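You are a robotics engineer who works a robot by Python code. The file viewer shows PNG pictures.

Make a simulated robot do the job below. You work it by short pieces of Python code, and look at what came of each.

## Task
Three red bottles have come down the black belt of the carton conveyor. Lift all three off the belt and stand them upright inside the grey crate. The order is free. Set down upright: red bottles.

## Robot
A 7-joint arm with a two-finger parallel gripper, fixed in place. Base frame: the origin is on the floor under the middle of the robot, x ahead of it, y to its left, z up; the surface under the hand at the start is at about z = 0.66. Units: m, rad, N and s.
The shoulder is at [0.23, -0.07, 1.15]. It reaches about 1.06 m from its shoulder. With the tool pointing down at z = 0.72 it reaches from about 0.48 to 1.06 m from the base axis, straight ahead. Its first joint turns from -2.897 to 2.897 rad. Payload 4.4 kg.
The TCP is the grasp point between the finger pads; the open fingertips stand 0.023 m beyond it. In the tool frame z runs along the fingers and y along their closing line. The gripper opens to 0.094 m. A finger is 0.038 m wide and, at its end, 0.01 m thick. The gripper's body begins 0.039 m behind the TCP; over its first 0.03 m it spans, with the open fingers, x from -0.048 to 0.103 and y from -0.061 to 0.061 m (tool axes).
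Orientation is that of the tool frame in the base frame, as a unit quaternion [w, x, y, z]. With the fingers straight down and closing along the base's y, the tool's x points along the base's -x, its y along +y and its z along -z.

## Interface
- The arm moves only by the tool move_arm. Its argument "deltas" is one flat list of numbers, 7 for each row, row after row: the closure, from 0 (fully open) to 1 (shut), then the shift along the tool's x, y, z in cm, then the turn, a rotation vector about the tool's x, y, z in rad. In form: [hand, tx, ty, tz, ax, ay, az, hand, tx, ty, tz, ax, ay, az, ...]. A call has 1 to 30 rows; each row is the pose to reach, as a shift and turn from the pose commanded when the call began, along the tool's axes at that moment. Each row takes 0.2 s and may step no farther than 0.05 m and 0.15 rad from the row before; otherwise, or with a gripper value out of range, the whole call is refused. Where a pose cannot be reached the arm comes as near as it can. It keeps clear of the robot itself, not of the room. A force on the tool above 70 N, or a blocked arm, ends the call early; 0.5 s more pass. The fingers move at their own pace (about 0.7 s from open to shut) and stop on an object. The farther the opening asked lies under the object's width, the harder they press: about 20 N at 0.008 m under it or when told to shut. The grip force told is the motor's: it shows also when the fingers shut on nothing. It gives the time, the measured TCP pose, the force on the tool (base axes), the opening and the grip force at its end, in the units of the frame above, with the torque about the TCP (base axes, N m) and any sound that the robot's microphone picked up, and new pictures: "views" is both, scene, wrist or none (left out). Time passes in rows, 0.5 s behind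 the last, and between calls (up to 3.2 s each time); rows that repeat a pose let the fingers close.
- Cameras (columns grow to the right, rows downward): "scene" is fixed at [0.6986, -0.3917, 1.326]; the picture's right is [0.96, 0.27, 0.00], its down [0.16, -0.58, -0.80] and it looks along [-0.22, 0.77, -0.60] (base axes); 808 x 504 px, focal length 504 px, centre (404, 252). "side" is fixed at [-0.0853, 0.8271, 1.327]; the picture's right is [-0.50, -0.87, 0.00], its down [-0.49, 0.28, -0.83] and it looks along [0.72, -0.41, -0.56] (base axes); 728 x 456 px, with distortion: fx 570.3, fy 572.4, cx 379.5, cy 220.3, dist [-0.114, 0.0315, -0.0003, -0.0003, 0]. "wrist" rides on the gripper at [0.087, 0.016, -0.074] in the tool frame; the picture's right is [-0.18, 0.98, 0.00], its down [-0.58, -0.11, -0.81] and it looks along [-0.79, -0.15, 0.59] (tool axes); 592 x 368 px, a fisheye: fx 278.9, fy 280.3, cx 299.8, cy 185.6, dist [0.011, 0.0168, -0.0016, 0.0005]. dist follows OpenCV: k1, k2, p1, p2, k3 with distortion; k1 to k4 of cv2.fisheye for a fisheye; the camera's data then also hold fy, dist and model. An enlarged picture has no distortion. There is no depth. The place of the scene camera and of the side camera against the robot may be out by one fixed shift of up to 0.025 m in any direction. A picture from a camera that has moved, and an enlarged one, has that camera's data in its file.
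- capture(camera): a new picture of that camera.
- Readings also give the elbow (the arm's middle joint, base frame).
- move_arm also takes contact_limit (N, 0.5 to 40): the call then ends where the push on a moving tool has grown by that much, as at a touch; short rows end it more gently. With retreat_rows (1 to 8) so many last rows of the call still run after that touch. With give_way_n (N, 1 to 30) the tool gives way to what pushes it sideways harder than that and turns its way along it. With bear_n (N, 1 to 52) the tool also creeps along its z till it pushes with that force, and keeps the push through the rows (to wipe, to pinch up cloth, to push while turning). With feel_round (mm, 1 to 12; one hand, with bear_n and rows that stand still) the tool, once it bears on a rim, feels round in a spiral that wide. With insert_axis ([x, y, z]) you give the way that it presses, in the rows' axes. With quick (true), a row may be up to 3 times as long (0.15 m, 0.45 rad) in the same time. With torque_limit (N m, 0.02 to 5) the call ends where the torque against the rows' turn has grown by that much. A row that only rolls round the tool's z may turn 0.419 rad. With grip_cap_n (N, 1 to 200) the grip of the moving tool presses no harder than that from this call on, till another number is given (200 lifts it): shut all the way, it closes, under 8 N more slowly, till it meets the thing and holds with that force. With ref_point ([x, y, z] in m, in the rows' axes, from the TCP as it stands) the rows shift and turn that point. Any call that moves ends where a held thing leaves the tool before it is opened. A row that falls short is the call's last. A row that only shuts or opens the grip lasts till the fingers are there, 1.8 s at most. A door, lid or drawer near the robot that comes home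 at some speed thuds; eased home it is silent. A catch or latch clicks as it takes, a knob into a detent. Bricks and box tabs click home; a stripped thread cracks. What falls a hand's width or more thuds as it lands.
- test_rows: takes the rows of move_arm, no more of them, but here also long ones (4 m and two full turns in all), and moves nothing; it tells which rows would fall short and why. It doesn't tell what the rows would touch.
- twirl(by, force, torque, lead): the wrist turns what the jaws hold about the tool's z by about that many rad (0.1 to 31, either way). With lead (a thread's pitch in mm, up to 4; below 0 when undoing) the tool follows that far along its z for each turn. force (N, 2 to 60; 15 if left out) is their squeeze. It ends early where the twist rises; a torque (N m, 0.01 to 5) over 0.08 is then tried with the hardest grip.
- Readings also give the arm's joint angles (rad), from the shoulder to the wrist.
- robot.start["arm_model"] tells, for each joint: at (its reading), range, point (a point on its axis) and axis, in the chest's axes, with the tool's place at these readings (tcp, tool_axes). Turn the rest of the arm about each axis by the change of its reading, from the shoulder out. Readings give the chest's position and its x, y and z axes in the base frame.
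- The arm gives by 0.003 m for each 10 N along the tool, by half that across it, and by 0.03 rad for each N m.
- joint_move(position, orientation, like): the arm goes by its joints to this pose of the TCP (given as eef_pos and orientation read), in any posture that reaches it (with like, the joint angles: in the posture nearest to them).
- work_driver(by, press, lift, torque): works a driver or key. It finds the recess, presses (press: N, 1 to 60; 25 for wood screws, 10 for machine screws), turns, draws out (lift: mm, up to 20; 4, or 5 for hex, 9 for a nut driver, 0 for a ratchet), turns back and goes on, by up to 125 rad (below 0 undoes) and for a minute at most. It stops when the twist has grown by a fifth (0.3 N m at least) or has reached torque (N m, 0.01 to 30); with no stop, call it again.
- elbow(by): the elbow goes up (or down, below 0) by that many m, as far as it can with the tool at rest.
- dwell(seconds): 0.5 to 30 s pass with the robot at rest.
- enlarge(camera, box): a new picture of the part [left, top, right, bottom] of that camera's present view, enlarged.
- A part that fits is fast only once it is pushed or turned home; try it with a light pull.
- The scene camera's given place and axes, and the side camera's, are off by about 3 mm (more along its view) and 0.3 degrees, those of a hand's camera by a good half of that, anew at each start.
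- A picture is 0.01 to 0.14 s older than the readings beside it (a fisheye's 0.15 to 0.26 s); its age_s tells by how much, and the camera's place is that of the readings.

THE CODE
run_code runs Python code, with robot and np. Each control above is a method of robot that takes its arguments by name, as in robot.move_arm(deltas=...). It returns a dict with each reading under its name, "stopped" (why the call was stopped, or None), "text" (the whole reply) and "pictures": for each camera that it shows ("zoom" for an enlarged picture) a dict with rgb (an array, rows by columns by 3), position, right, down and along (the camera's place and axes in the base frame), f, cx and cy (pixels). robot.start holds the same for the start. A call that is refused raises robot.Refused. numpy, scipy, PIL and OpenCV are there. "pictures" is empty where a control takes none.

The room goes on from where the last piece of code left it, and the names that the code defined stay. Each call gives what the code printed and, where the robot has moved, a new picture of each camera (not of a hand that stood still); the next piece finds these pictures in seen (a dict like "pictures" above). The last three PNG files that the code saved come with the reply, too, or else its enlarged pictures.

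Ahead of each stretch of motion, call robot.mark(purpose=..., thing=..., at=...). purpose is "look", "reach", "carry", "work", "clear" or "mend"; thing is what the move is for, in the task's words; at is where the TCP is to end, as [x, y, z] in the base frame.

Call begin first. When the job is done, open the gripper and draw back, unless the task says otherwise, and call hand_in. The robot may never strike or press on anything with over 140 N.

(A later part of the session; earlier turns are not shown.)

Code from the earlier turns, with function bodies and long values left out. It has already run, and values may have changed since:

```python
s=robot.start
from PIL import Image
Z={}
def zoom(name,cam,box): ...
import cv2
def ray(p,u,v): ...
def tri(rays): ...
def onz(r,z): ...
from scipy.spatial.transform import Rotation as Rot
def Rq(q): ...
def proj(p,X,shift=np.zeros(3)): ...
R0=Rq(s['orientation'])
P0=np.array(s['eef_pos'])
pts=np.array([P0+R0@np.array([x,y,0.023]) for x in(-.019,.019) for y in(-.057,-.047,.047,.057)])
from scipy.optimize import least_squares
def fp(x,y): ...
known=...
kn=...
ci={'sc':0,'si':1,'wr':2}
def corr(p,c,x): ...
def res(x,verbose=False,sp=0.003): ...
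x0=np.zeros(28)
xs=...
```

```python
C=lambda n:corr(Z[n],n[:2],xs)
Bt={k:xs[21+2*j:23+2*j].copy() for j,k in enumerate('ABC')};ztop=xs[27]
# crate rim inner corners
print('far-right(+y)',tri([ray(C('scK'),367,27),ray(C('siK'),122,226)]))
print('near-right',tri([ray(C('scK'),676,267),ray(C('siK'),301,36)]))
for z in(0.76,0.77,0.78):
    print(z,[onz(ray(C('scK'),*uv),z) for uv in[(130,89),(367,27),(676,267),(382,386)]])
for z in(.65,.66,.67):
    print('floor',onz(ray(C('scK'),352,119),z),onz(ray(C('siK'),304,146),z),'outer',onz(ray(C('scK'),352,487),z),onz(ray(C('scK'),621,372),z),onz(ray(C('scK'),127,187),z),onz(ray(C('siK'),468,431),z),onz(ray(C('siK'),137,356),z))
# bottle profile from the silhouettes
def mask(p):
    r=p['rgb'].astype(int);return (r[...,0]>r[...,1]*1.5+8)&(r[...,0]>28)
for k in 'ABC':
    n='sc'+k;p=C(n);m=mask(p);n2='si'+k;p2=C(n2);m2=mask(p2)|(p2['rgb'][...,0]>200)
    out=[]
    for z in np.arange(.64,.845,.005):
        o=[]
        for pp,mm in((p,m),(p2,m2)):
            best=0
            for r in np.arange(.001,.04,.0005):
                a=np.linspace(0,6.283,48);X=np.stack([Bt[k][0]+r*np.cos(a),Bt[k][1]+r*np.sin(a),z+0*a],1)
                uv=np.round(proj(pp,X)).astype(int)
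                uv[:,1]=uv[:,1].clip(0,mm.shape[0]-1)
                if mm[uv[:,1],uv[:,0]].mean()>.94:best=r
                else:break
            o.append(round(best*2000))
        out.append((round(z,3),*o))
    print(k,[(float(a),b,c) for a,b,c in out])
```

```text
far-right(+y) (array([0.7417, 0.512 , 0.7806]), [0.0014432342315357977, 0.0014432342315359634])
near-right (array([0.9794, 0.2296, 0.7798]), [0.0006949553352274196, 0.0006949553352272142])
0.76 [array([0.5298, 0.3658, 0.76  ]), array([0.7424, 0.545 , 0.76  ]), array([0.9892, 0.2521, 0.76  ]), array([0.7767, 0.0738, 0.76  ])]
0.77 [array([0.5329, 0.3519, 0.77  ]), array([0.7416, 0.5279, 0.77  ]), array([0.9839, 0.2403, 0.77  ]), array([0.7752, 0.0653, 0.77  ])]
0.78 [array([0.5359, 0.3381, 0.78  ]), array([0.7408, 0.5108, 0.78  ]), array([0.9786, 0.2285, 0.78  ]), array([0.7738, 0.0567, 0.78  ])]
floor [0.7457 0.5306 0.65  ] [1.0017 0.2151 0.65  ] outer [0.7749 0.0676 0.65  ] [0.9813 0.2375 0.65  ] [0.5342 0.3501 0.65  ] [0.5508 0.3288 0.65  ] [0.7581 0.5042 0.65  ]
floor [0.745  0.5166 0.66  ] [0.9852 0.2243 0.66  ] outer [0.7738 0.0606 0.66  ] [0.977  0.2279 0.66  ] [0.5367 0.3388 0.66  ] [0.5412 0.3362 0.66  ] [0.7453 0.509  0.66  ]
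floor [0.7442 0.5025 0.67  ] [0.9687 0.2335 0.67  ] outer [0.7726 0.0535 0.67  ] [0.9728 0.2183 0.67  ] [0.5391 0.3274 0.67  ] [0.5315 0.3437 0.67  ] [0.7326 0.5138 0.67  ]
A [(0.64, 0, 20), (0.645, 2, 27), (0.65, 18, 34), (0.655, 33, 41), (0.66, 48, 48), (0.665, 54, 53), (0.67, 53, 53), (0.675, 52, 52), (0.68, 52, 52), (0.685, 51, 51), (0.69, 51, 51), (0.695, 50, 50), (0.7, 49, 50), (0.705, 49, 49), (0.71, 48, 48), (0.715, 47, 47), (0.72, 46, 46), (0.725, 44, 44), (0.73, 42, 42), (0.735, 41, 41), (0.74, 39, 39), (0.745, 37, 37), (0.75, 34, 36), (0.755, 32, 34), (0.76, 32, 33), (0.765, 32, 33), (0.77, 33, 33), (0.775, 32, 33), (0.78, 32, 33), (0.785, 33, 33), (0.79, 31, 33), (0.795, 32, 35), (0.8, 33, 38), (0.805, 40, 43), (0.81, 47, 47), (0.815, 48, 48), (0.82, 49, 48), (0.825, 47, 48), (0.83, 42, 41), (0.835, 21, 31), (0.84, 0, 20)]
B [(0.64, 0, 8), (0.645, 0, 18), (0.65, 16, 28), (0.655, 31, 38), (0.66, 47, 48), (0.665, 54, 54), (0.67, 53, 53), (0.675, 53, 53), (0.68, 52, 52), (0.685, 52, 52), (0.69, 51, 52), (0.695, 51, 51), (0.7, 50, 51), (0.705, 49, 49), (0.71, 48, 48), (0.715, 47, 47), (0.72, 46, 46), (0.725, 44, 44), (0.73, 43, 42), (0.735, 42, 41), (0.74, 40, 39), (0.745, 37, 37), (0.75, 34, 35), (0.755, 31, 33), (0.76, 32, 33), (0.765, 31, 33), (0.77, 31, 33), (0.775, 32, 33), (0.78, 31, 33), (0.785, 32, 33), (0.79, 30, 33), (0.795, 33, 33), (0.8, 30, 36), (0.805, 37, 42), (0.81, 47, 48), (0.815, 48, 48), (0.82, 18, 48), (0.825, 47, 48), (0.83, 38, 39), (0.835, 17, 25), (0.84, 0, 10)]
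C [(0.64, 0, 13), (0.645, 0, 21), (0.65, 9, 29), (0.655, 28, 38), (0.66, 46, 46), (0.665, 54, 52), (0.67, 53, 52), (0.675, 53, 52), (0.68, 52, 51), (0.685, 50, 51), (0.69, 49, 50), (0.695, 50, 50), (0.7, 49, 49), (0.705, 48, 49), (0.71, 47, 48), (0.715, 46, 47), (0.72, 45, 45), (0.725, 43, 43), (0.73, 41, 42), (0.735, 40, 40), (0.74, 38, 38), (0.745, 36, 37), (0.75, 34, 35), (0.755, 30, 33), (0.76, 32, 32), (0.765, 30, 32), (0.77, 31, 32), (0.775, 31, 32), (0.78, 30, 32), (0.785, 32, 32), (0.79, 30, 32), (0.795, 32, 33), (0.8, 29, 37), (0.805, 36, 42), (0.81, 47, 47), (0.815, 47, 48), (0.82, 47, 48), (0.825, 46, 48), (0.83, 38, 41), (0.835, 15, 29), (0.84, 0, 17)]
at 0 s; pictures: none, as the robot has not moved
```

```python
sc=corr(s['pictures']['scene'],'sc',xs);si=corr(s['pictures']['side'],'si',xs);wr=corr(s['pictures']['wrist'],'wr',xs)
tc=tri([ray(sc,309,159),ray(si,579,181),ray(wr,73,203)]);print('table corner',tc)
print('table front',onz(ray(sc,10,462),tc[0][2]),'pole',onz(ray(sc,166,147),tc[0][2]))
print('end stop',tri([ray(C('scC'),351,127),ray(C('siC'),80,408),ray(C('wrC'),585,224)]))
from scipy.spatial.transform import Slerp
from scipy.special import comb
Rd=np.diag([-1.,1,-1])
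def ori(yaw=0,tilt=0):  # tilt: fingers lean outward (along yaw)
    return Rot.from_euler('z',yaw,degrees=True).as_matrix()@Rot.from_euler('y',-tilt,degrees=True).as_matrix()@Rd
def rounded(pts,rads):
    pts=[np.array(p,float) for p in pts];out=[pts[0]]
    for i in range(1,len(pts)-1):
        a,b,c=pts[i-1:i+2];r1,r2=rads[i-1]
        p=b+(a-b)/np.linalg.norm(a-b)*r1;q=b+(c-b)/np.linalg.norm(c-b)*r2
        for t in np.linspace(0,1,40):out.append((1-t)**2*p+2*t*(1-t)*b+t*t*q)
    out.append(pts[-1]);return np.array(out)
def sm(t):t=np.clip(t,0,1);return t*t*(3-2*t)
def sample(curve,step=0.042,ramp=4):
    d=np.r_[0,np.cumsum(np.linalg.norm(np.diff(curve,axis=0),axis=1))];L=d[-1]
    for n in range(2,80):
        i=np.arange(n)+.5;v=np.sin(np.pi/2*np.clip(i/ramp,0,1))*np.sin(np.pi/2*np.clip((n-i)/ramp,0,1))
        if v.sum()*step>=L:break
    f=np.cumsum(v)/v.sum()
    return np.stack([np.interp(f*L,d,curve[:,k]) for k in range(3)],1),f
def rows(P,Rs,H,Pc,Rc):
    o=[]
    for p,R,h in zip(P,Rs,H):
        o+=[float(h)]+list(map(float,Rc.T@(p-Pc)*100))+list(map(float,Rot.from_matrix(Rc.T@R).as_rotvec()))
    return o
Kc=np.array([.7573,.2835]);w=np.array([.645,-.764]);u=np.array([.764,.645])
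spot={'A':Kc+.11*w,'B':Kc,'C':Kc-.11*w};print(spot)
sh=np.array([.231,-.069])
bear=lambda p:float(np.degrees(np.arctan2(p[1]-sh[1],p[0]-sh[0])))
zg=.816
for name,p,R in[('A',[*Bt['A'],zg],Rd),('Aset',[*spot['A'],zg],Rd),('B',[*Bt['B'],zg],Rd)]+[(f'C{t}',[*Bt['C'],zg],ori(bear(Bt['C']),t)) for t in(0,25,30,35)]+[('Cset',[*spot['C'],zg],ori(bear(spot['C']),30))]:
    print(name,robot.test_rows(deltas=rows([np.array(p)],[R],[0],P0,Rd))['text'])
PA,f=sample(rounded([P0,[*Bt['A'],.915],[*Bt['A'],zg]],[(.06,.05)]),step=.035);print(PA)
```

```text
table corner (array([0.3399, 0.2816, 0.9425]), [0.0015672539186478984, 0.0012557748749753607, 0.0023462432218712584])
table front [ 0.3382 -0.2739  0.9425] pole [0.0846 0.2545 0.9425]
end stop (array([0.4335, 0.9312, 0.7607]), [0.000526458206549253, 0.00029198706120981793, 0.0002794041819122573])
{'A': array([0.8282, 0.1995]), 'B': array([0.7573, 0.2835]), 'C': array([0.6864, 0.3675])}
A every row is in reach
Aset every row is in reach
B every row is in reach
C0 would fall short: row 1 (row 1: the arm is stretched; short by 0.054 m and 0.175 rad; no clear posture reaches the last pose from here)
C25 every row is in reach
C30 every row is in reach
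C35 every row is in reach
Cset every row is in reach
[[0.3142 0.4831 0.9598]
 [0.318  0.4982 0.9489]
 [0.3233 0.5192 0.9303]
 [0.3279 0.5375 0.9027]
 [0.3298 0.5451 0.8702]
 [0.3298 0.5452 0.8417]
 [0.3298 0.5452 0.8227]
 [0.3298 0.5452 0.816 ]]
at 0 s; pictures: scene, wrist, side
```

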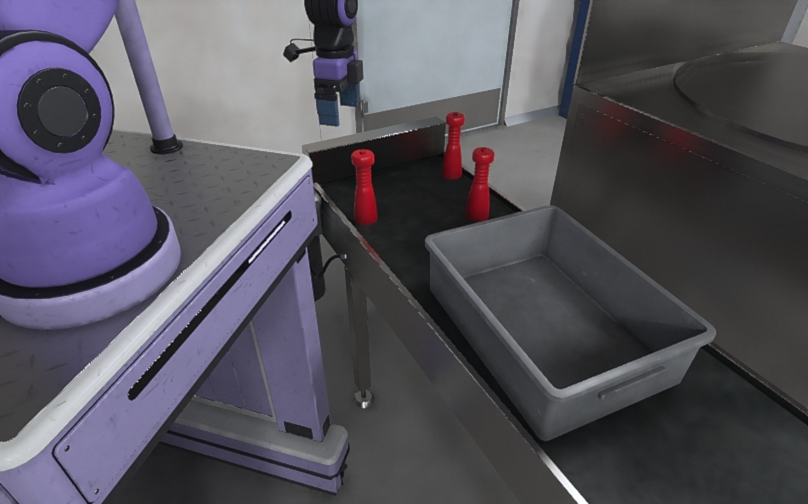

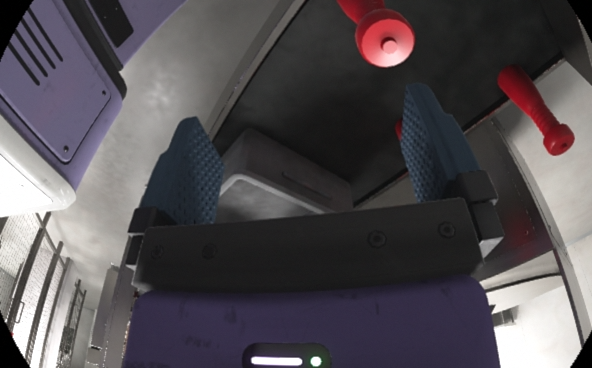

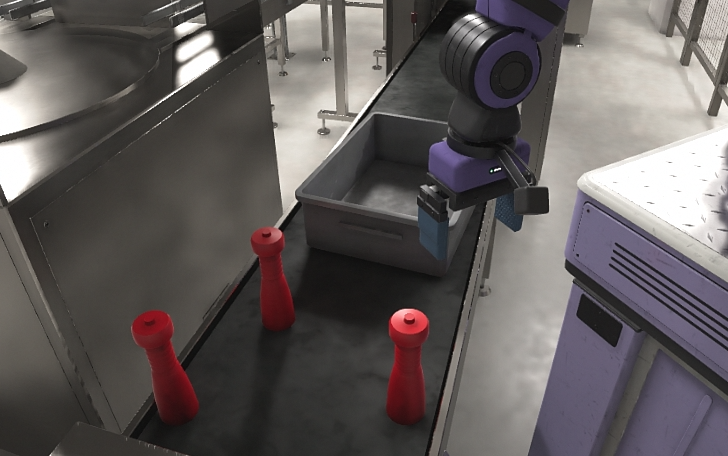

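```python
Pc=P0.copy();Rc=Rd.copy()
def go(P,Rs,H,**kw):
    global Pc,Rc,last
    P=np.atleast_2d(P);n=len(P)
    if np.ndim(Rs)==2:Rs=[Rs]*n
    if np.ndim(H)==0:H=[H]*n
    last=robot.move_arm(deltas=rows(P,Rs,H,Pc,Rc),**kw)
    print(last['text'])
    Rc=Rs[-1].copy()
    Pc=np.array(last['eef_pos']) if last['stopped'] else P[-1].copy()
    return last
robot.mark(purpose='reach',thing='red bottle',at=[float(v) for v in PA[-1]])
go(PA,Rd,0)
zoom('siA1','side',[320,295,500,435]);zoom('scA1','scene',[300,135,430,230]);zoom('wrA1','wrist',[170,40,460,240])
```

```text
t: 2.7
eef_pos: [0.3295, 0.5448, 0.8172]
orientation: [-0.001, 0.0, 1.0, -0.002]
contact_force: [0.0, -0.2, 0.1]
ft_torque: [0.0, -0.01, -0.03]
width: 0.0941
grasp_force: 0.1
joint angles: [-1.417, 1.021, -0.009, 1.714, 0.021, 0.407, 1.395]
elbow: [0.293, 0.3428, 1.3577]
joints allow a turn about the tool's z of: [2.269, -5.236]
chest position: [0.2317, 0.0019, 1.1482]
chest axes: [[1.0, 0.0, -0.0009], [0.0, 1.0, -0.0009], [0.0009, 0.0009, 1.0]]
siA1 (453, 728, 3) {'position': array([-0.0853,  0.8271,  1.327 ]), 'right': array([-0.4966, -0.868 ,  0.    ]), 'down': array([-0.4851,  0.2776, -0.8292]), 'along': array([ 0.7197, -0.4118, -0.5589]), 'f': 1795.0, 'cx': 265.4, 'cy': -234.8, 'age_s': 0.093}
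scA1 (504, 808, 3) {'position': array([ 0.6986, -0.3917,  1.326 ]), 'right': array([0.9624, 0.2715, 0.    ]), 'down': array([ 0.163 , -0.5776, -0.7999]), 'along': array([-0.2172,  0.7698, -0.6002]), 'f': 2671.6, 'cx': 610.9, 'cy': 620.7, 'age_s': 0.098}
wrA1 (592, 592, 3) {'position': array([0.2418, 0.5602, 0.891 ]), 'right': array([0.183 , 0.9831, 0.0004]), 'down': array([ 0.5828, -0.1088,  0.8053]), 'along': array([ 0.7917, -0.1471, -0.5929]), 'f': 468.2, 'cx': 258.2, 'cy': 395.0, 'age_s': 0.261}
at 3 s; pictures: scene, wrist, side, siA1.png, scA1.png, wrA1.png
```

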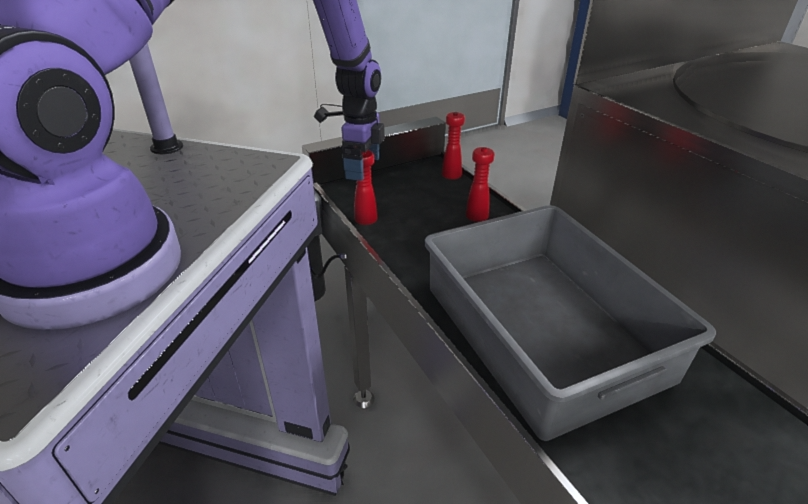

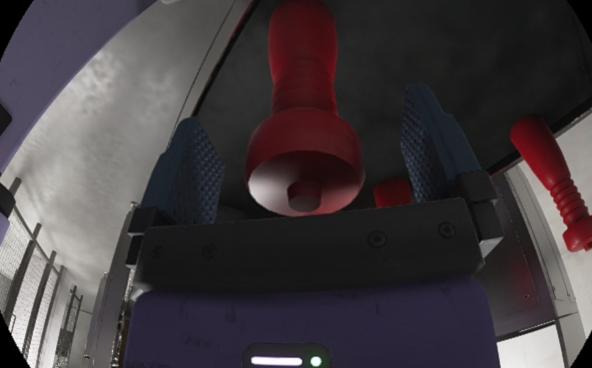

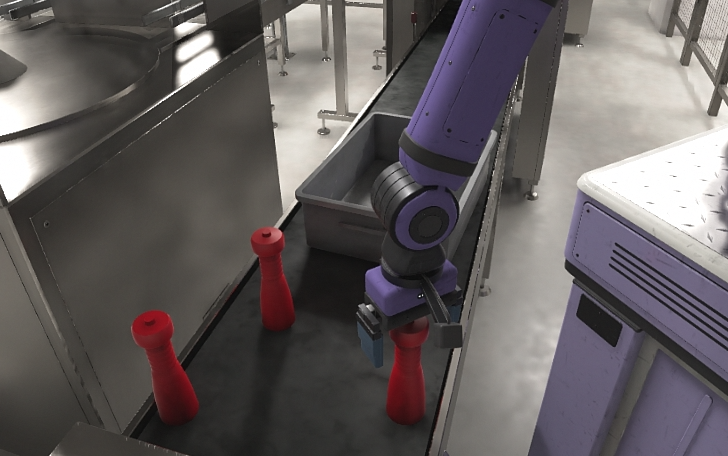

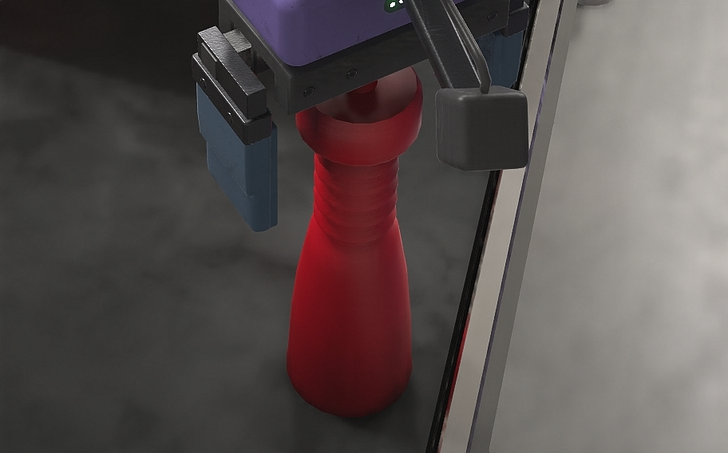

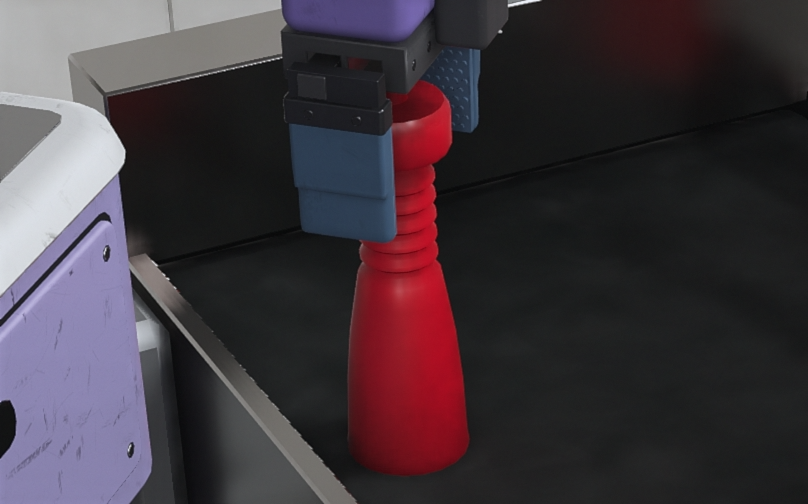

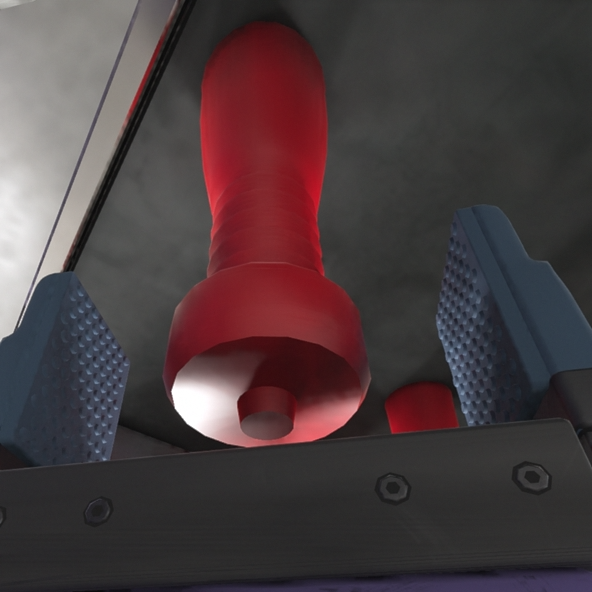

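```python
k=onz(ray(C('wrA1'),267,425),ztop);print(k,onz(ray(Z['wrA1'],267,425),ztop))
if np.linalg.norm(k[:2]-Pc[:2])<.004:
    go([Pc],Rc,1)
    zoom('scA2','scene',[300,135,430,230]);zoom('wrA2','wrist',[170,40,460,240])
```

```text
[0.3261 0.5454 0.8358] [0.3266 0.5464 0.8358]
t: 3.8
eef_pos: [0.3292, 0.5453, 0.817]
orientation: [-0.001, 0.0, 1.0, -0.003]
contact_force: [-0.3, -0.6, 0.9]
mean force: [-0.11, -0.25, 0.2]
ft_torque: [0.0, -0.03, 0.02]
width: 0.048
grasp_force: 20.4
joint angles: [-1.417, 1.023, -0.007, 1.71, 0.021, 0.414, 1.393]
elbow: [0.2959, 0.3456, 1.3592]
joints allow a turn about the tool's z of: [2.269, -5.236]
chest position: [0.2318, 0.0019, 1.1482]
chest axes: [[1.0, 0.0, -0.0009], [0.0, 1.0, -0.0009], [0.0009, 0.0009, 1.0]]
scA2 (504, 808, 3) {'position': array([ 0.6986, -0.3917,  1.326 ]), 'right': array([0.9624, 0.2715, 0.    ]), 'down': array([ 0.163 , -0.5776, -0.7999]), 'along': array([-0.2172,  0.7698, -0.6002]), 'f': 2671.6, 'cx': 610.9, 'cy': 620.7, 'age_s': 0.084}
wrA2 (592, 592, 3) {'position': array([0.242 , 0.5615, 0.8904]), 'right': array([ 0.1825,  0.9832, -0.0046]), 'down': array([ 0.5832, -0.1045,  0.8056]), 'along': array([ 0.7916, -0.1497, -0.5925]), 'f': 468.2, 'cx': 258.2, 'cy': 395.0, 'age_s': 0.248}
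at 4 s; pictures: scene, wrist, side, scA2.png, wrA2.png
```

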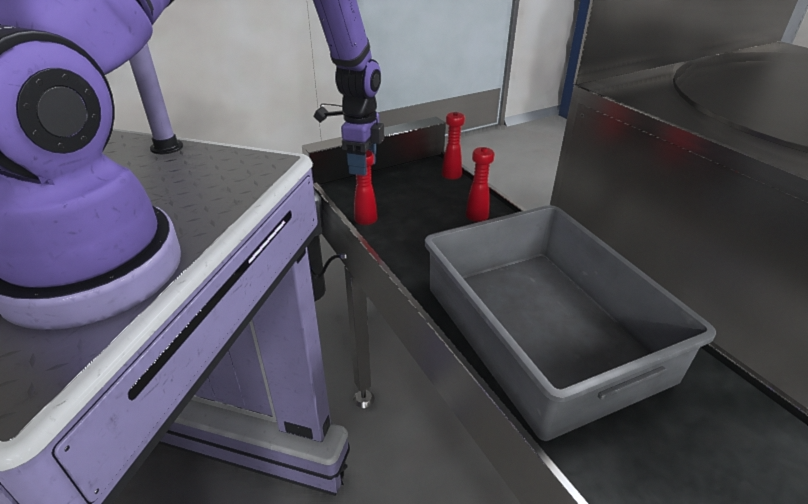

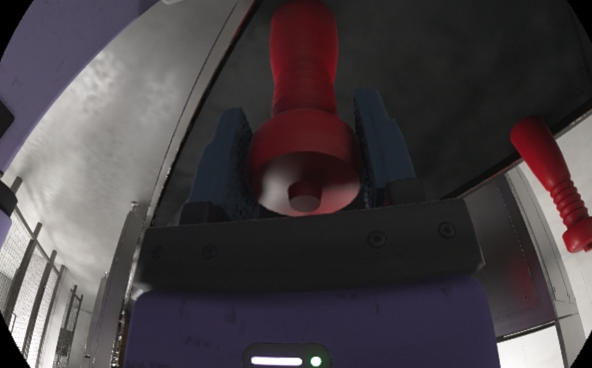

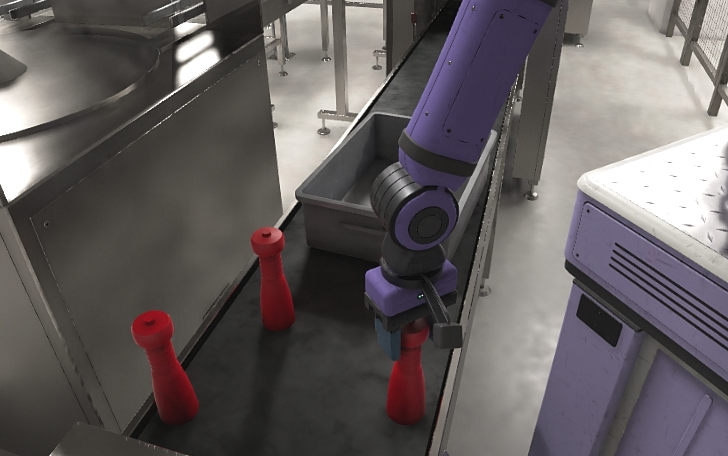

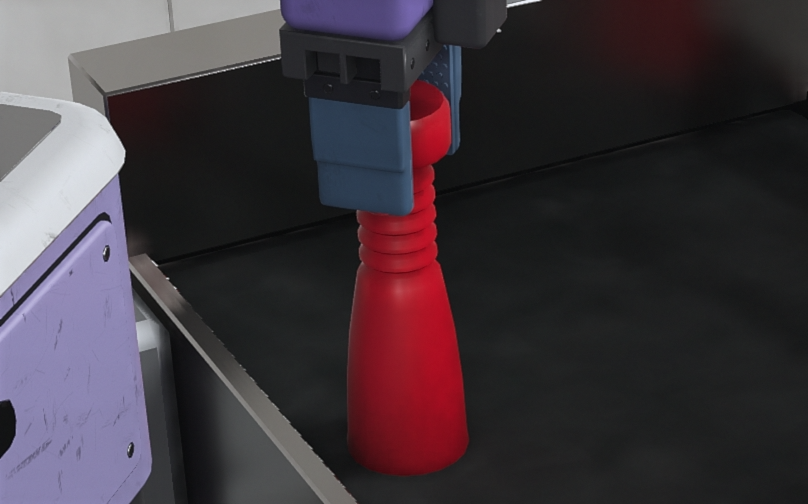

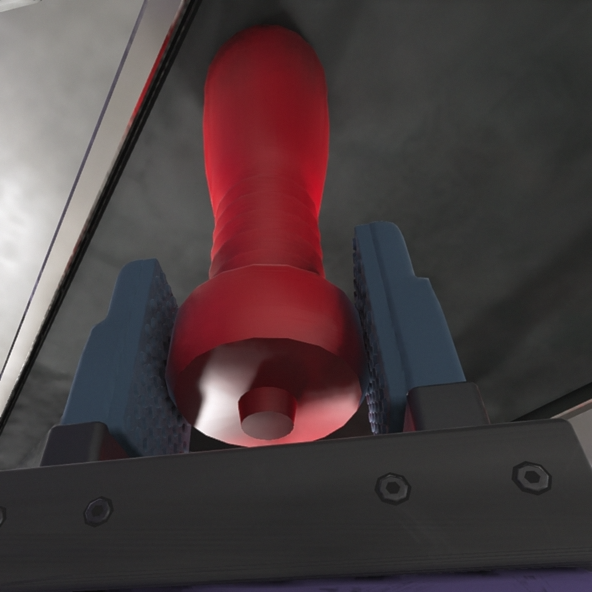

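```python
zc=.975
P,f=sample(rounded([Pc,[*Pc[:2],zc],[*spot['A'],zc],[*spot['A'],.831]],[(.12,.14),(.14,.11)]),step=.042)
print(len(P));print(robot.test_rows(deltas=rows(P,[Rc]*len(P),[1]*len(P),Pc,Rc))['text'])
robot.mark(purpose='carry',thing='red bottle',at=[float(spot['A'][0]),float(spot['A'][1]),.82])
go(P,Rc,1)
zoom('scA3','scene',[510,220,670,350]);zoom('wrA3','wrist',[170,40,460,240])
```

```text
23
every row is in reach
t: 8.9
eef_pos: [0.8276, 0.1985, 0.8304]
orientation: [0.001, 0.0, 1.0, 0.0]
contact_force: [0.8, 0.1, 0.1]
ft_torque: [0.01, 0.01, 0.02]
width: 0.048
grasp_force: 19.8
joint angles: [-0.393, 1.03, 0.042, 1.62, -0.08, 0.49, 0.483]
elbow: [0.615, 0.0914, 1.3519]
joints allow a turn about the tool's z of: [3.316, -4.189]
chest position: [0.2311, 0.0005, 1.1491]
chest axes: [[1.0, -0.0001, -0.0016], [0.0001, 1.0, -0.0003], [0.0016, 0.0003, 1.0]]
scA3 (504, 808, 3) {'position': array([ 0.6986, -0.3917,  1.326 ]), 'right': array([0.9624, 0.2715, 0.    ]), 'down': array([ 0.163 , -0.5776, -0.7999]), 'along': array([-0.2172,  0.7698, -0.6002]), 'f': 1952.3, 'cx': -317.1, 'cy': 124.1, 'age_s': 0.11}
wrA3 (592, 592, 3) {'position': array([0.7409, 0.2153, 0.9054]), 'right': array([0.1833, 0.9831, 0.0009]), 'down': array([ 0.5792, -0.1088,  0.8078]), 'along': array([ 0.7943, -0.1476, -0.5893]), 'f': 468.2, 'cx': 258.2, 'cy': 395.0, 'age_s': 0.24}
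at 9 s; pictures: scene, wrist, side, scA3.png, wrA3.png
```

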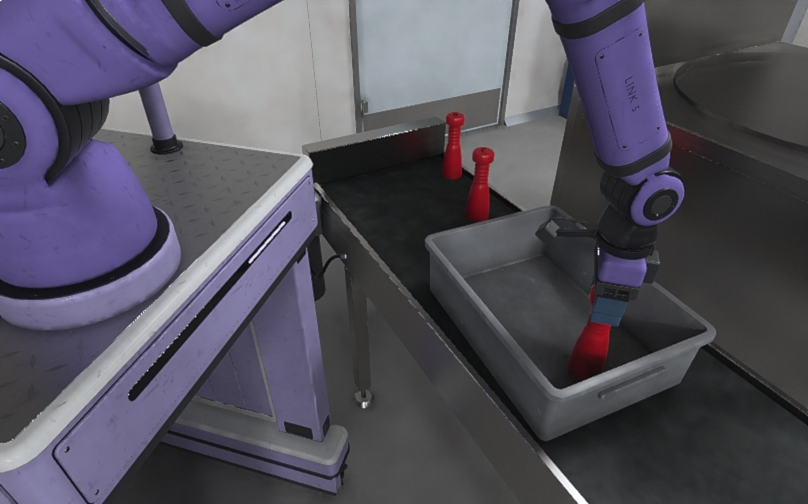

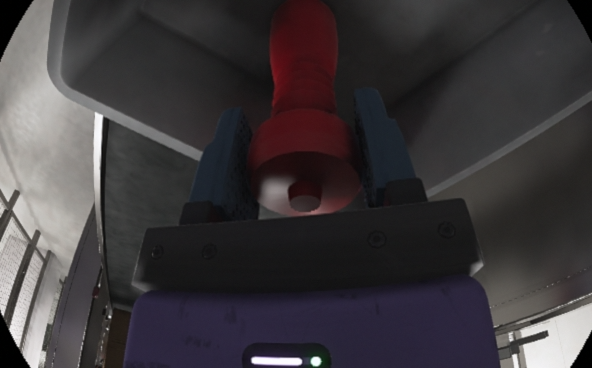

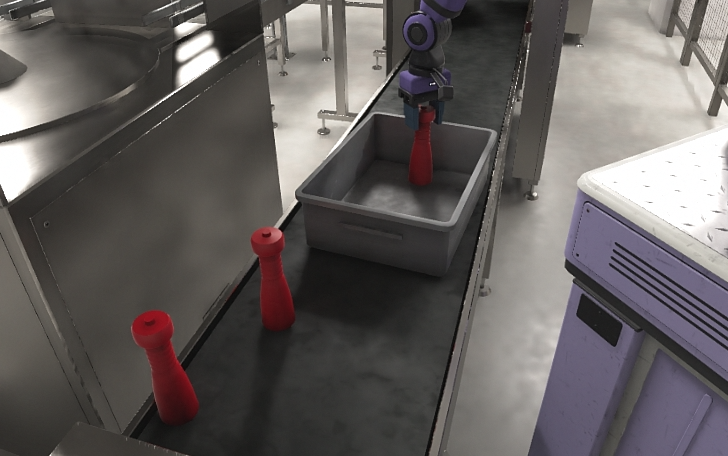

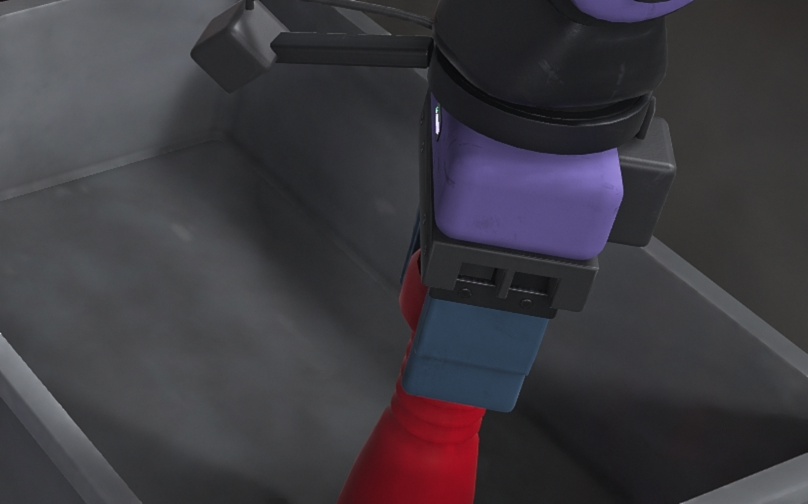

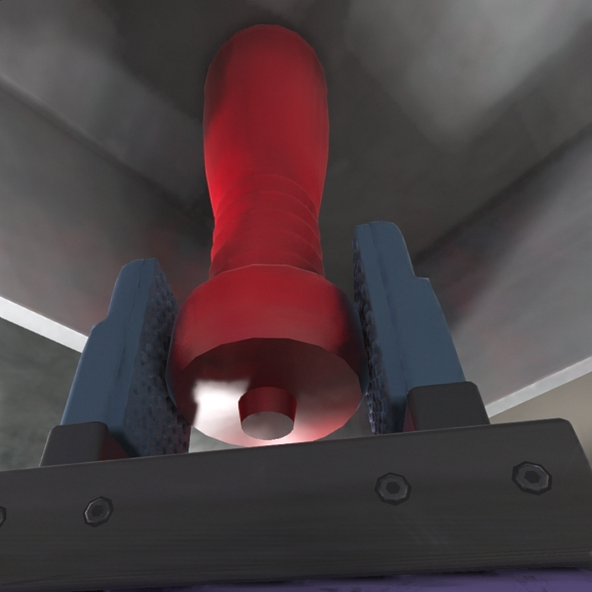

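```python
P=np.array([Pc-[0,0,d] for d in np.arange(.002,.0181,.002)])
go(P,Rc,1,contact_limit=3)
zoom('siA4','side',[350,95,500,195]);zoom('wrA4','wrist',[170,40,460,240])
```

```text
t: 10.9
eef_pos: [0.8297, 0.1979, 0.8209]
orientation: [0.001, 0.0, 1.0, 0.0]
contact_force: [0.4, 1.2, 1.5]
ft_torque: [-0.03, -0.02, -0.02]
width: 0.048
grasp_force: 20.0
joint angles: [-0.394, 1.049, 0.04, 1.611, -0.079, 0.48, 0.483]
elbow: [0.621, 0.0941, 1.346]
joints allow a turn about the tool's z of: [3.316, -4.189]
chest position: [0.2311, 0.0005, 1.1492]
chest axes: [[1.0, 0.0, -0.0015], [0.0, 1.0, -0.0003], [0.0015, 0.0003, 1.0]]
stopped in row 8: the force on the tool changed by as much as was asked; the commanded pose now lies on the row's line, as far along as the tool got
siA4 (453, 728, 3) {'position': array([-0.0853,  0.8271,  1.327 ]), 'right': array([-0.4966, -0.868 ,  0.    ]), 'down': array([-0.4851,  0.2776, -0.8292]), 'along': array([ 0.7197, -0.4118, -0.5589]), 'f': 2563.2, 'cx': 156.8, 'cy': 566.7, 'age_s': 0.108}
wrA4 (592, 592, 3) {'position': array([0.7411, 0.214 , 0.8944]), 'right': array([0.1819, 0.9833, 0.0002]), 'down': array([ 0.5806, -0.1075,  0.807 ]), 'along': array([ 0.7936, -0.1468, -0.5905]), 'f': 468.2, 'cx': 258.2, 'cy': 395.0, 'age_s': 0.243}
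at 11 s; pictures: scene, wrist, side, siA4.png, wrA4.png
```

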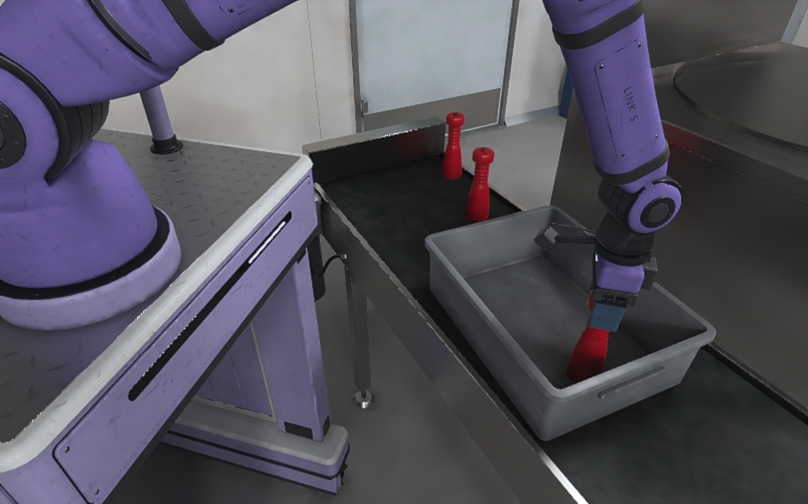

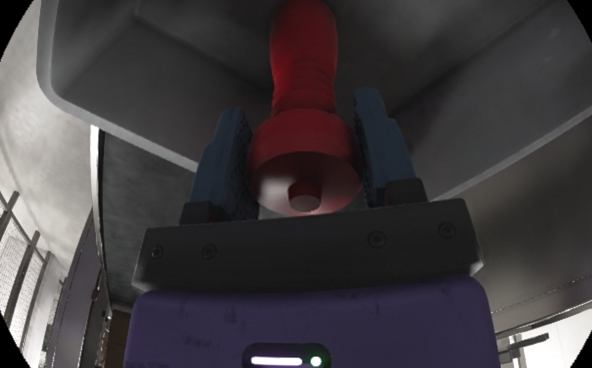

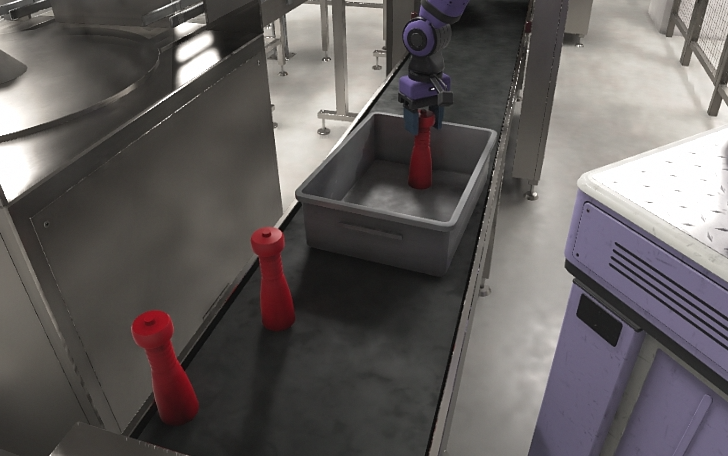

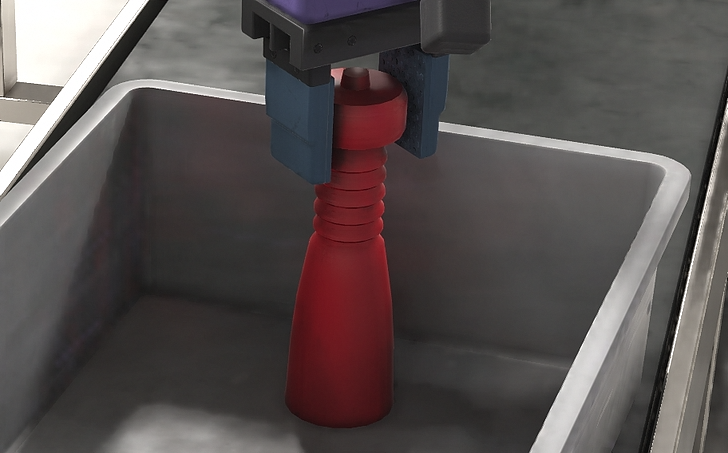

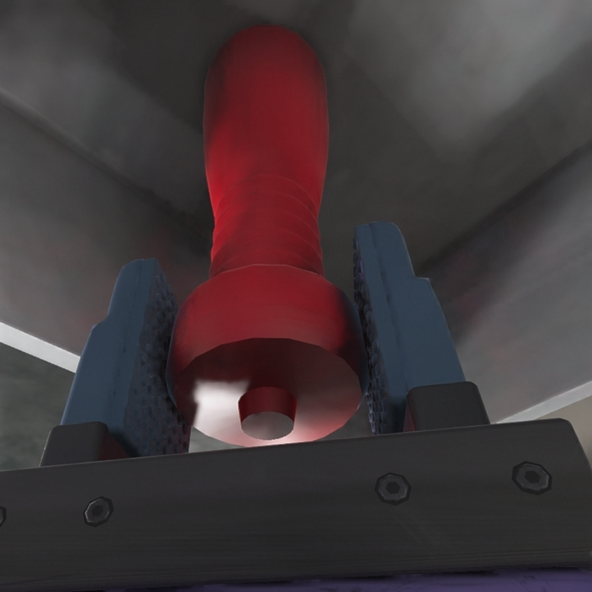

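```python
Pc[:2]=spot['A']
robot.mark(purpose='clear',thing='red bottle',at=[float(v) for v in Pc])
go([Pc],Rc,0)
assert last['width']>.085
gB=np.array([.5802,.6316,zg])
P,f=sample(rounded([Pc,[*Pc[:2],.925],[*gB[:2],.925],gB],[(.065,.12),(.12,.06)]),step=.044)
robot.mark(purpose='reach',thing='red bottle',at=[float(v) for v in gB])
go(P,Rc,0)
zoom('siB1','side',[190,215,360,340]);zoom('scB1','scene',[420,138,550,228]);zoom('wrB1','wrist',[170,40,460,240])
```

```text
t: 11.4
eef_pos: [0.8294, 0.1978, 0.8206]
orientation: [0.0, 0.0, 1.0, 0.0]
contact_force: [0.1, -0.6, 0.2]
mean force: [0.13, -0.36, 0.09]
ft_torque: [0.0, -0.03, 0.0]
width: 0.0941
grasp_force: 0.0
joint angles: [-0.394, 1.049, 0.04, 1.611, -0.079, 0.48, 0.483]
elbow: [0.621, 0.0941, 1.346]
joints allow a turn about the tool's z of: [3.316, -4.189]
chest position: [0.2311, 0.0005, 1.1491]
chest axes: [[1.0, 0.0, -0.0016], [0.0, 1.0, -0.0003], [0.0016, 0.0003, 1.0]]
t: 15.4
eef_pos: [0.5786, 0.6298, 0.8158]
orientation: [0.0, 0.0, 1.0, -0.001]
contact_force: [1.5, 0.6, -0.1]
ft_torque: [-0.03, 0.0, 0.02]
width: 0.0941
grasp_force: 0.0
joint angles: [-1.114, 1.26, -0.01, 1.087, 0.012, 0.796, 1.101]
elbow: [0.4274, 0.3402, 1.252]
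joints allow a turn about the tool's z of: [2.269, -4.538]
chest position: [0.2307, 0.0017, 1.1499]
chest axes: [[1.0, 0.0002, -0.0012], [-0.0002, 1.0, -0.001], [0.0012, 0.001, 1.0]]
siB1 (453, 728, 3) {'position': array([-0.0853,  0.8271,  1.327 ]), 'right': array([-0.4966, -0.868 ,  0.    ]), 'down': array([-0.4851,  0.2776, -0.8292]), 'along': array([ 0.7197, -0.4118, -0.5589]), 'f': 2040.1, 'cx': 743.8, 'cy': 19.1, 'age_s': 0.109}
scB1 (504, 808, 3) {'position': array([ 0.6986, -0.3917,  1.326 ]), 'right': array([0.9624, 0.2715, 0.    ]), 'down': array([ 0.163 , -0.5776, -0.7999]), 'along': array([-0.2172,  0.7698, -0.6002]), 'f': 2820.0, 'cx': -49.6, 'cy': 638.4, 'age_s': 0.113}
wrB1 (592, 592, 3) {'position': array([0.4925, 0.6478, 0.8897]), 'right': array([ 0.1826,  0.9832, -0.0021]), 'down': array([ 0.5813, -0.1063,  0.8067]), 'along': array([ 0.793 , -0.1486, -0.5909]), 'f': 468.2, 'cx': 258.2, 'cy': 395.0, 'age_s': 0.243}
at 15 s; pictures: scene, wrist, side, siB1.png, scB1.png, wrB1.png
```

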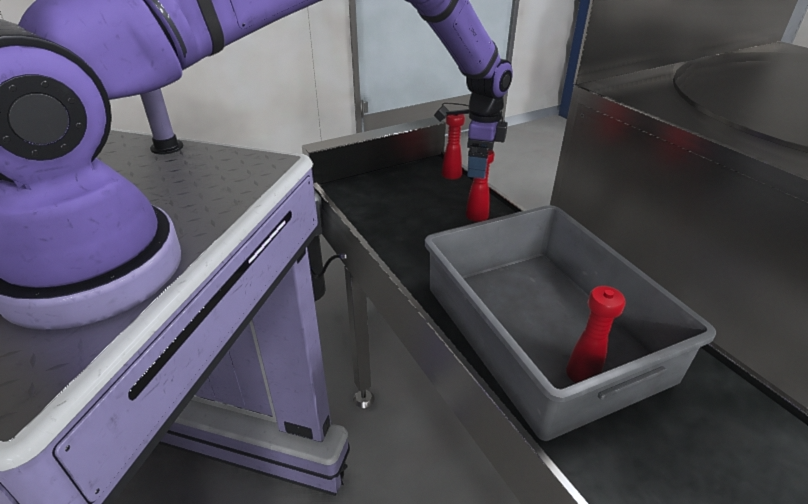

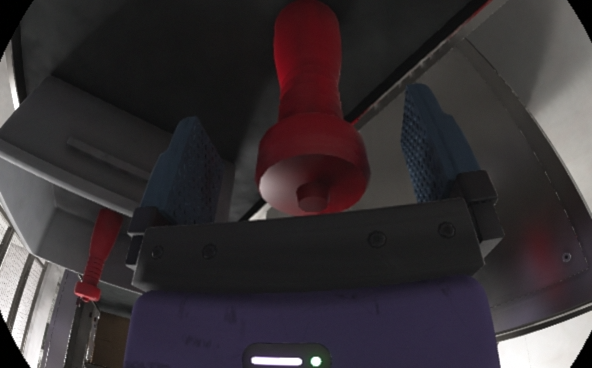

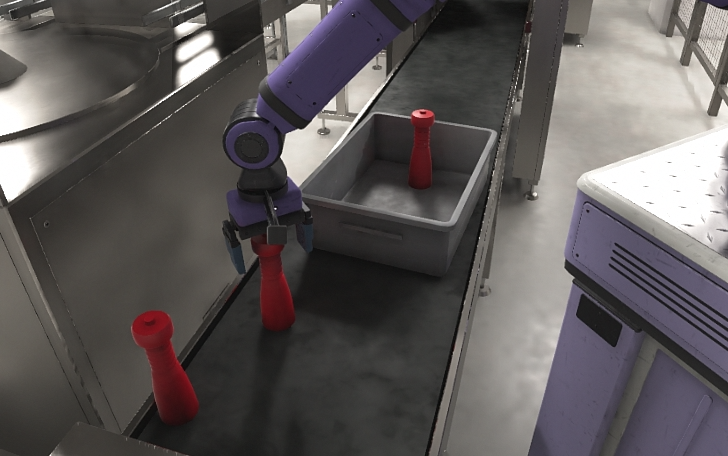

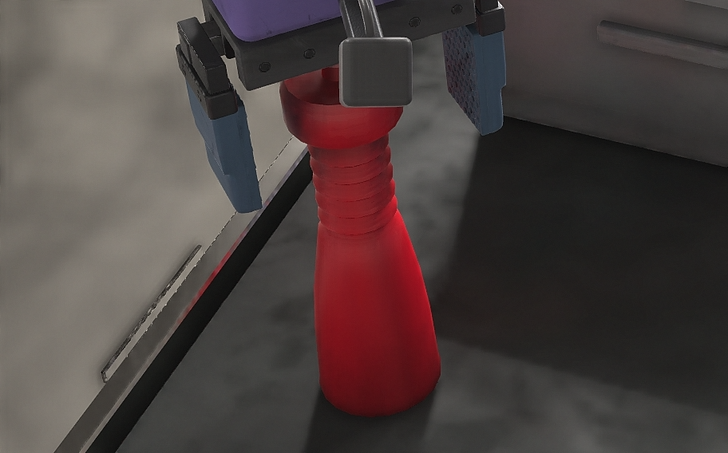

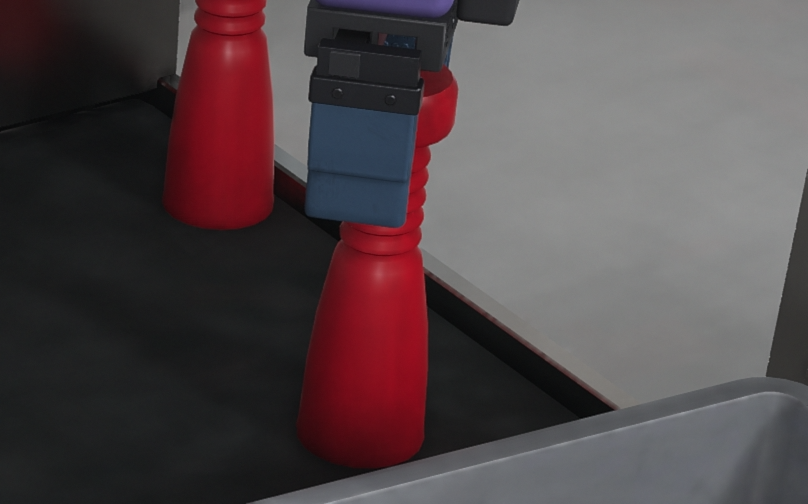

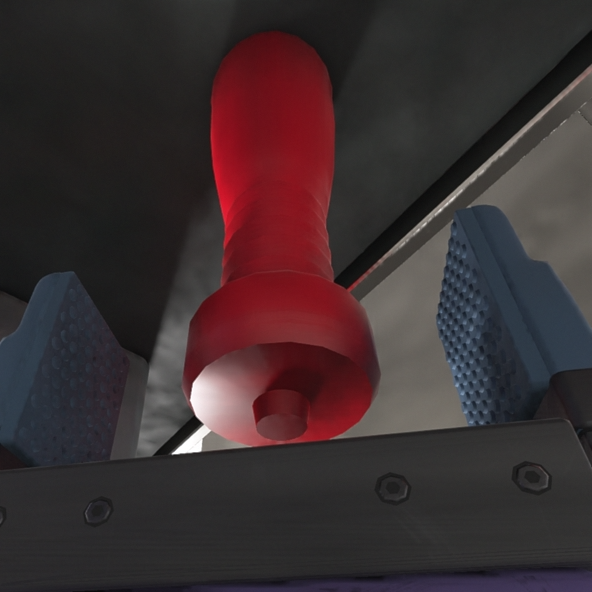

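```python
k=onz(ray(C('wrB1'),282,427),ztop);print(k)
go([Pc+[0,.0025,0]],Rc,1)
zoom('scB2','scene',[420,138,550,228]);zoom('wrB2','wrist',[170,40,460,240])
```

```text
[0.5766 0.6362 0.8358]
t: 16.4
eef_pos: [0.5794, 0.6319, 0.8148]
orientation: [-0.001, 0.001, 1.0, 0.0]
contact_force: [-0.7, -0.1, 2.5]
ft_torque: [0.06, 0.01, -0.03]
width: 0.0476
grasp_force: 19.8
joint angles: [-1.115, 1.264, -0.009, 1.075, 0.014, 0.805, 1.103]
elbow: [0.429, 0.3406, 1.2528]
joints allow a turn about the tool's z of: [2.269, -4.538]
chest position: [0.2307, 0.0017, 1.1499]
chest axes: [[1.0, 0.0, -0.0012], [0.0, 1.0, -0.001], [0.0012, 0.001, 1.0]]
scB2 (504, 808, 3) {'position': array([ 0.6986, -0.3917,  1.326 ]), 'right': array([0.9624, 0.2715, 0.    ]), 'down': array([ 0.163 , -0.5776, -0.7999]), 'along': array([-0.2172,  0.7698, -0.6002]), 'f': 2820.0, 'cx': -49.6, 'cy': 638.4, 'age_s': 0.116}
wrB2 (592, 592, 3) {'position': array([0.4924, 0.6497, 0.8904]), 'right': array([ 0.1834,  0.983 , -0.0011]), 'down': array([ 0.5824, -0.1079,  0.8056]), 'along': array([ 0.7919, -0.1484, -0.5923]), 'f': 468.2, 'cx': 258.2, 'cy': 395.0, 'age_s': 0.246}
at 16 s; pictures: scene, wrist, side, scB2.png, wrB2.png
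```

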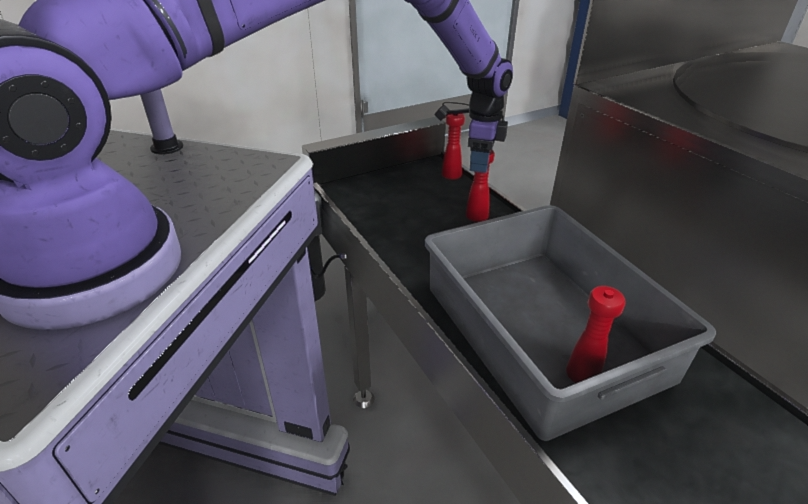

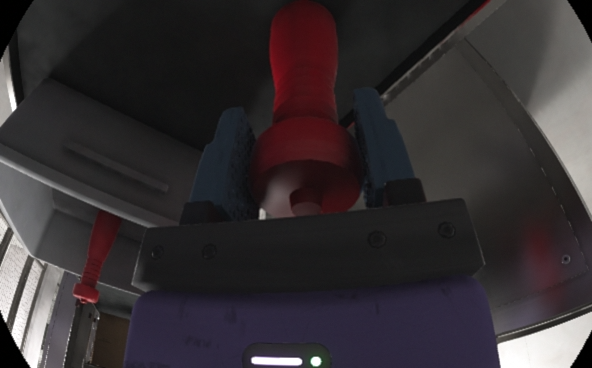

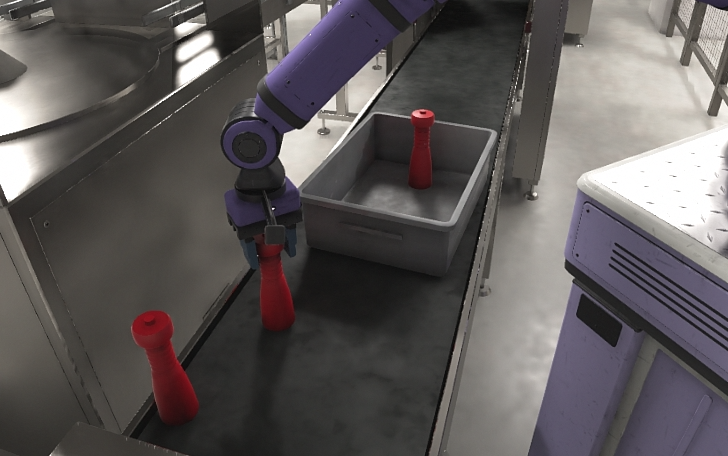

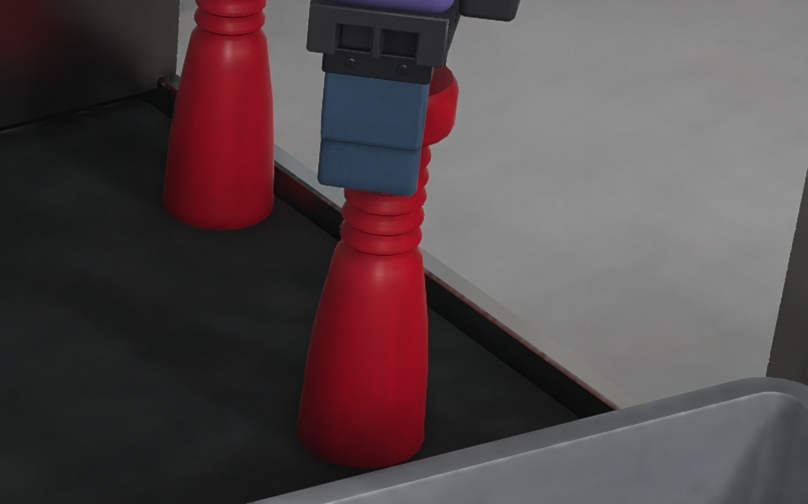

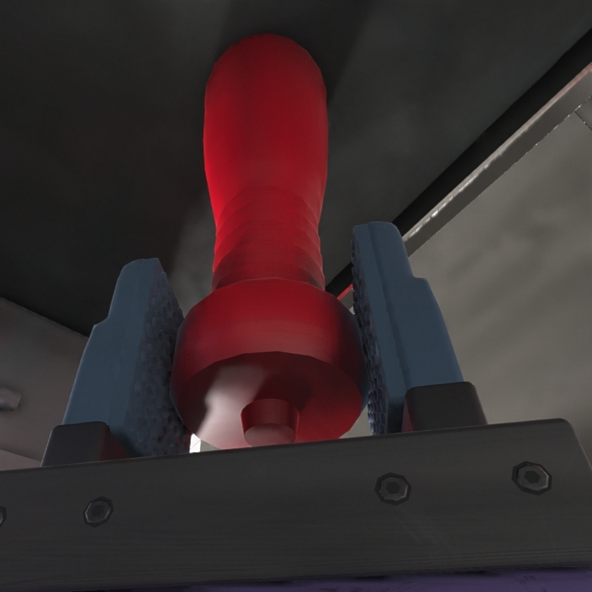

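```python
P,f=sample(rounded([Pc,[*Pc[:2],zc],[*spot['B'],zc],[*spot['B'],.826]],[(.12,.13),(.13,.11)]),step=.042)
t=robot.test_rows(deltas=rows(P,[Rc]*len(P),[1]*len(P),Pc,Rc))['text'];print(len(P),t)
assert 'every row' in t
robot.mark(purpose='carry',thing='red bottle',at=[float(spot['B'][0]),float(spot['B'][1]),.819])
go(P,Rc,1)
assert not last['stopped'] and last['width']>.04
P=np.array([Pc-[0,0,d] for d in np.arange(.002,.0141,.002)])
go(P,Rc,1,contact_limit=3)
zoom('siB4','side',[310,95,500,220]);zoom('wrB4','wrist',[170,40,460,240])
```

```text
18 every row is in reach
t: 20.5
eef_pos: [0.7575, 0.281, 0.8247]
orientation: [-0.001, 0.001, 1.0, 0.0]
contact_force: [-0.7, -0.7, 0.7]
ft_torque: [-0.02, 0.0, 0.02]
width: 0.0476
grasp_force: 20.0
joint angles: [-0.578, 1.016, 0.016, 1.686, -0.033, 0.442, 0.616]
elbow: [0.5817, 0.1575, 1.3596]
joints allow a turn about the tool's z of: [3.316, -4.538]
chest position: [0.231, 0.0008, 1.1499]
chest axes: [[1.0, -0.0001, -0.0015], [0.0001, 1.0, -0.0004], [0.0015, 0.0004, 1.0]]
t: 21.9
eef_pos: [0.7574, 0.2824, 0.819]
orientation: [-0.001, 0.001, 1.0, 0.0]
contact_force: [0.0, -0.4, 0.9]
ft_torque: [0.0, -0.04, 0.0]
width: 0.0476
grasp_force: 19.7
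joint angles: [-0.579, 1.028, 0.016, 1.679, -0.033, 0.436, 0.616]
elbow: [0.584, 0.1617, 1.3535]
joints allow a turn about the tool's z of: [3.316, -4.538]
chest position: [0.231, 0.0009, 1.1499]
chest axes: [[1.0, 0.0, -0.0015], [0.0, 1.0, -0.0004], [0.0015, 0.0004, 1.0]]
stopped in row 5: the force on the tool changed by as much as was asked; the commanded pose now lies on the row's line, as far along as the tool got
siB4 (453, 728, 3) {'position': array([-0.0853,  0.8271,  1.327 ]), 'right': array([-0.4966, -0.868 ,  0.    ]), 'down': array([-0.4851,  0.2776, -0.8292]), 'along': array([ 0.7197, -0.4118, -0.5589]), 'f': 2054.5, 'cx': 270.6, 'cy': 454.3, 'age_s': 0.102}
wrB4 (592, 592, 3) {'position': array([0.67  , 0.2995, 0.8933]), 'right': array([ 0.1848,  0.9828, -0.0038]), 'down': array([ 0.5827, -0.1064,  0.8057]), 'along': array([ 0.7914, -0.151 , -0.5923]), 'f': 468.2, 'cx': 258.2, 'cy': 395.0, 'age_s': 0.236}
at 22 s; pictures: scene, wrist, side, siB4.png, wrB4.png
```

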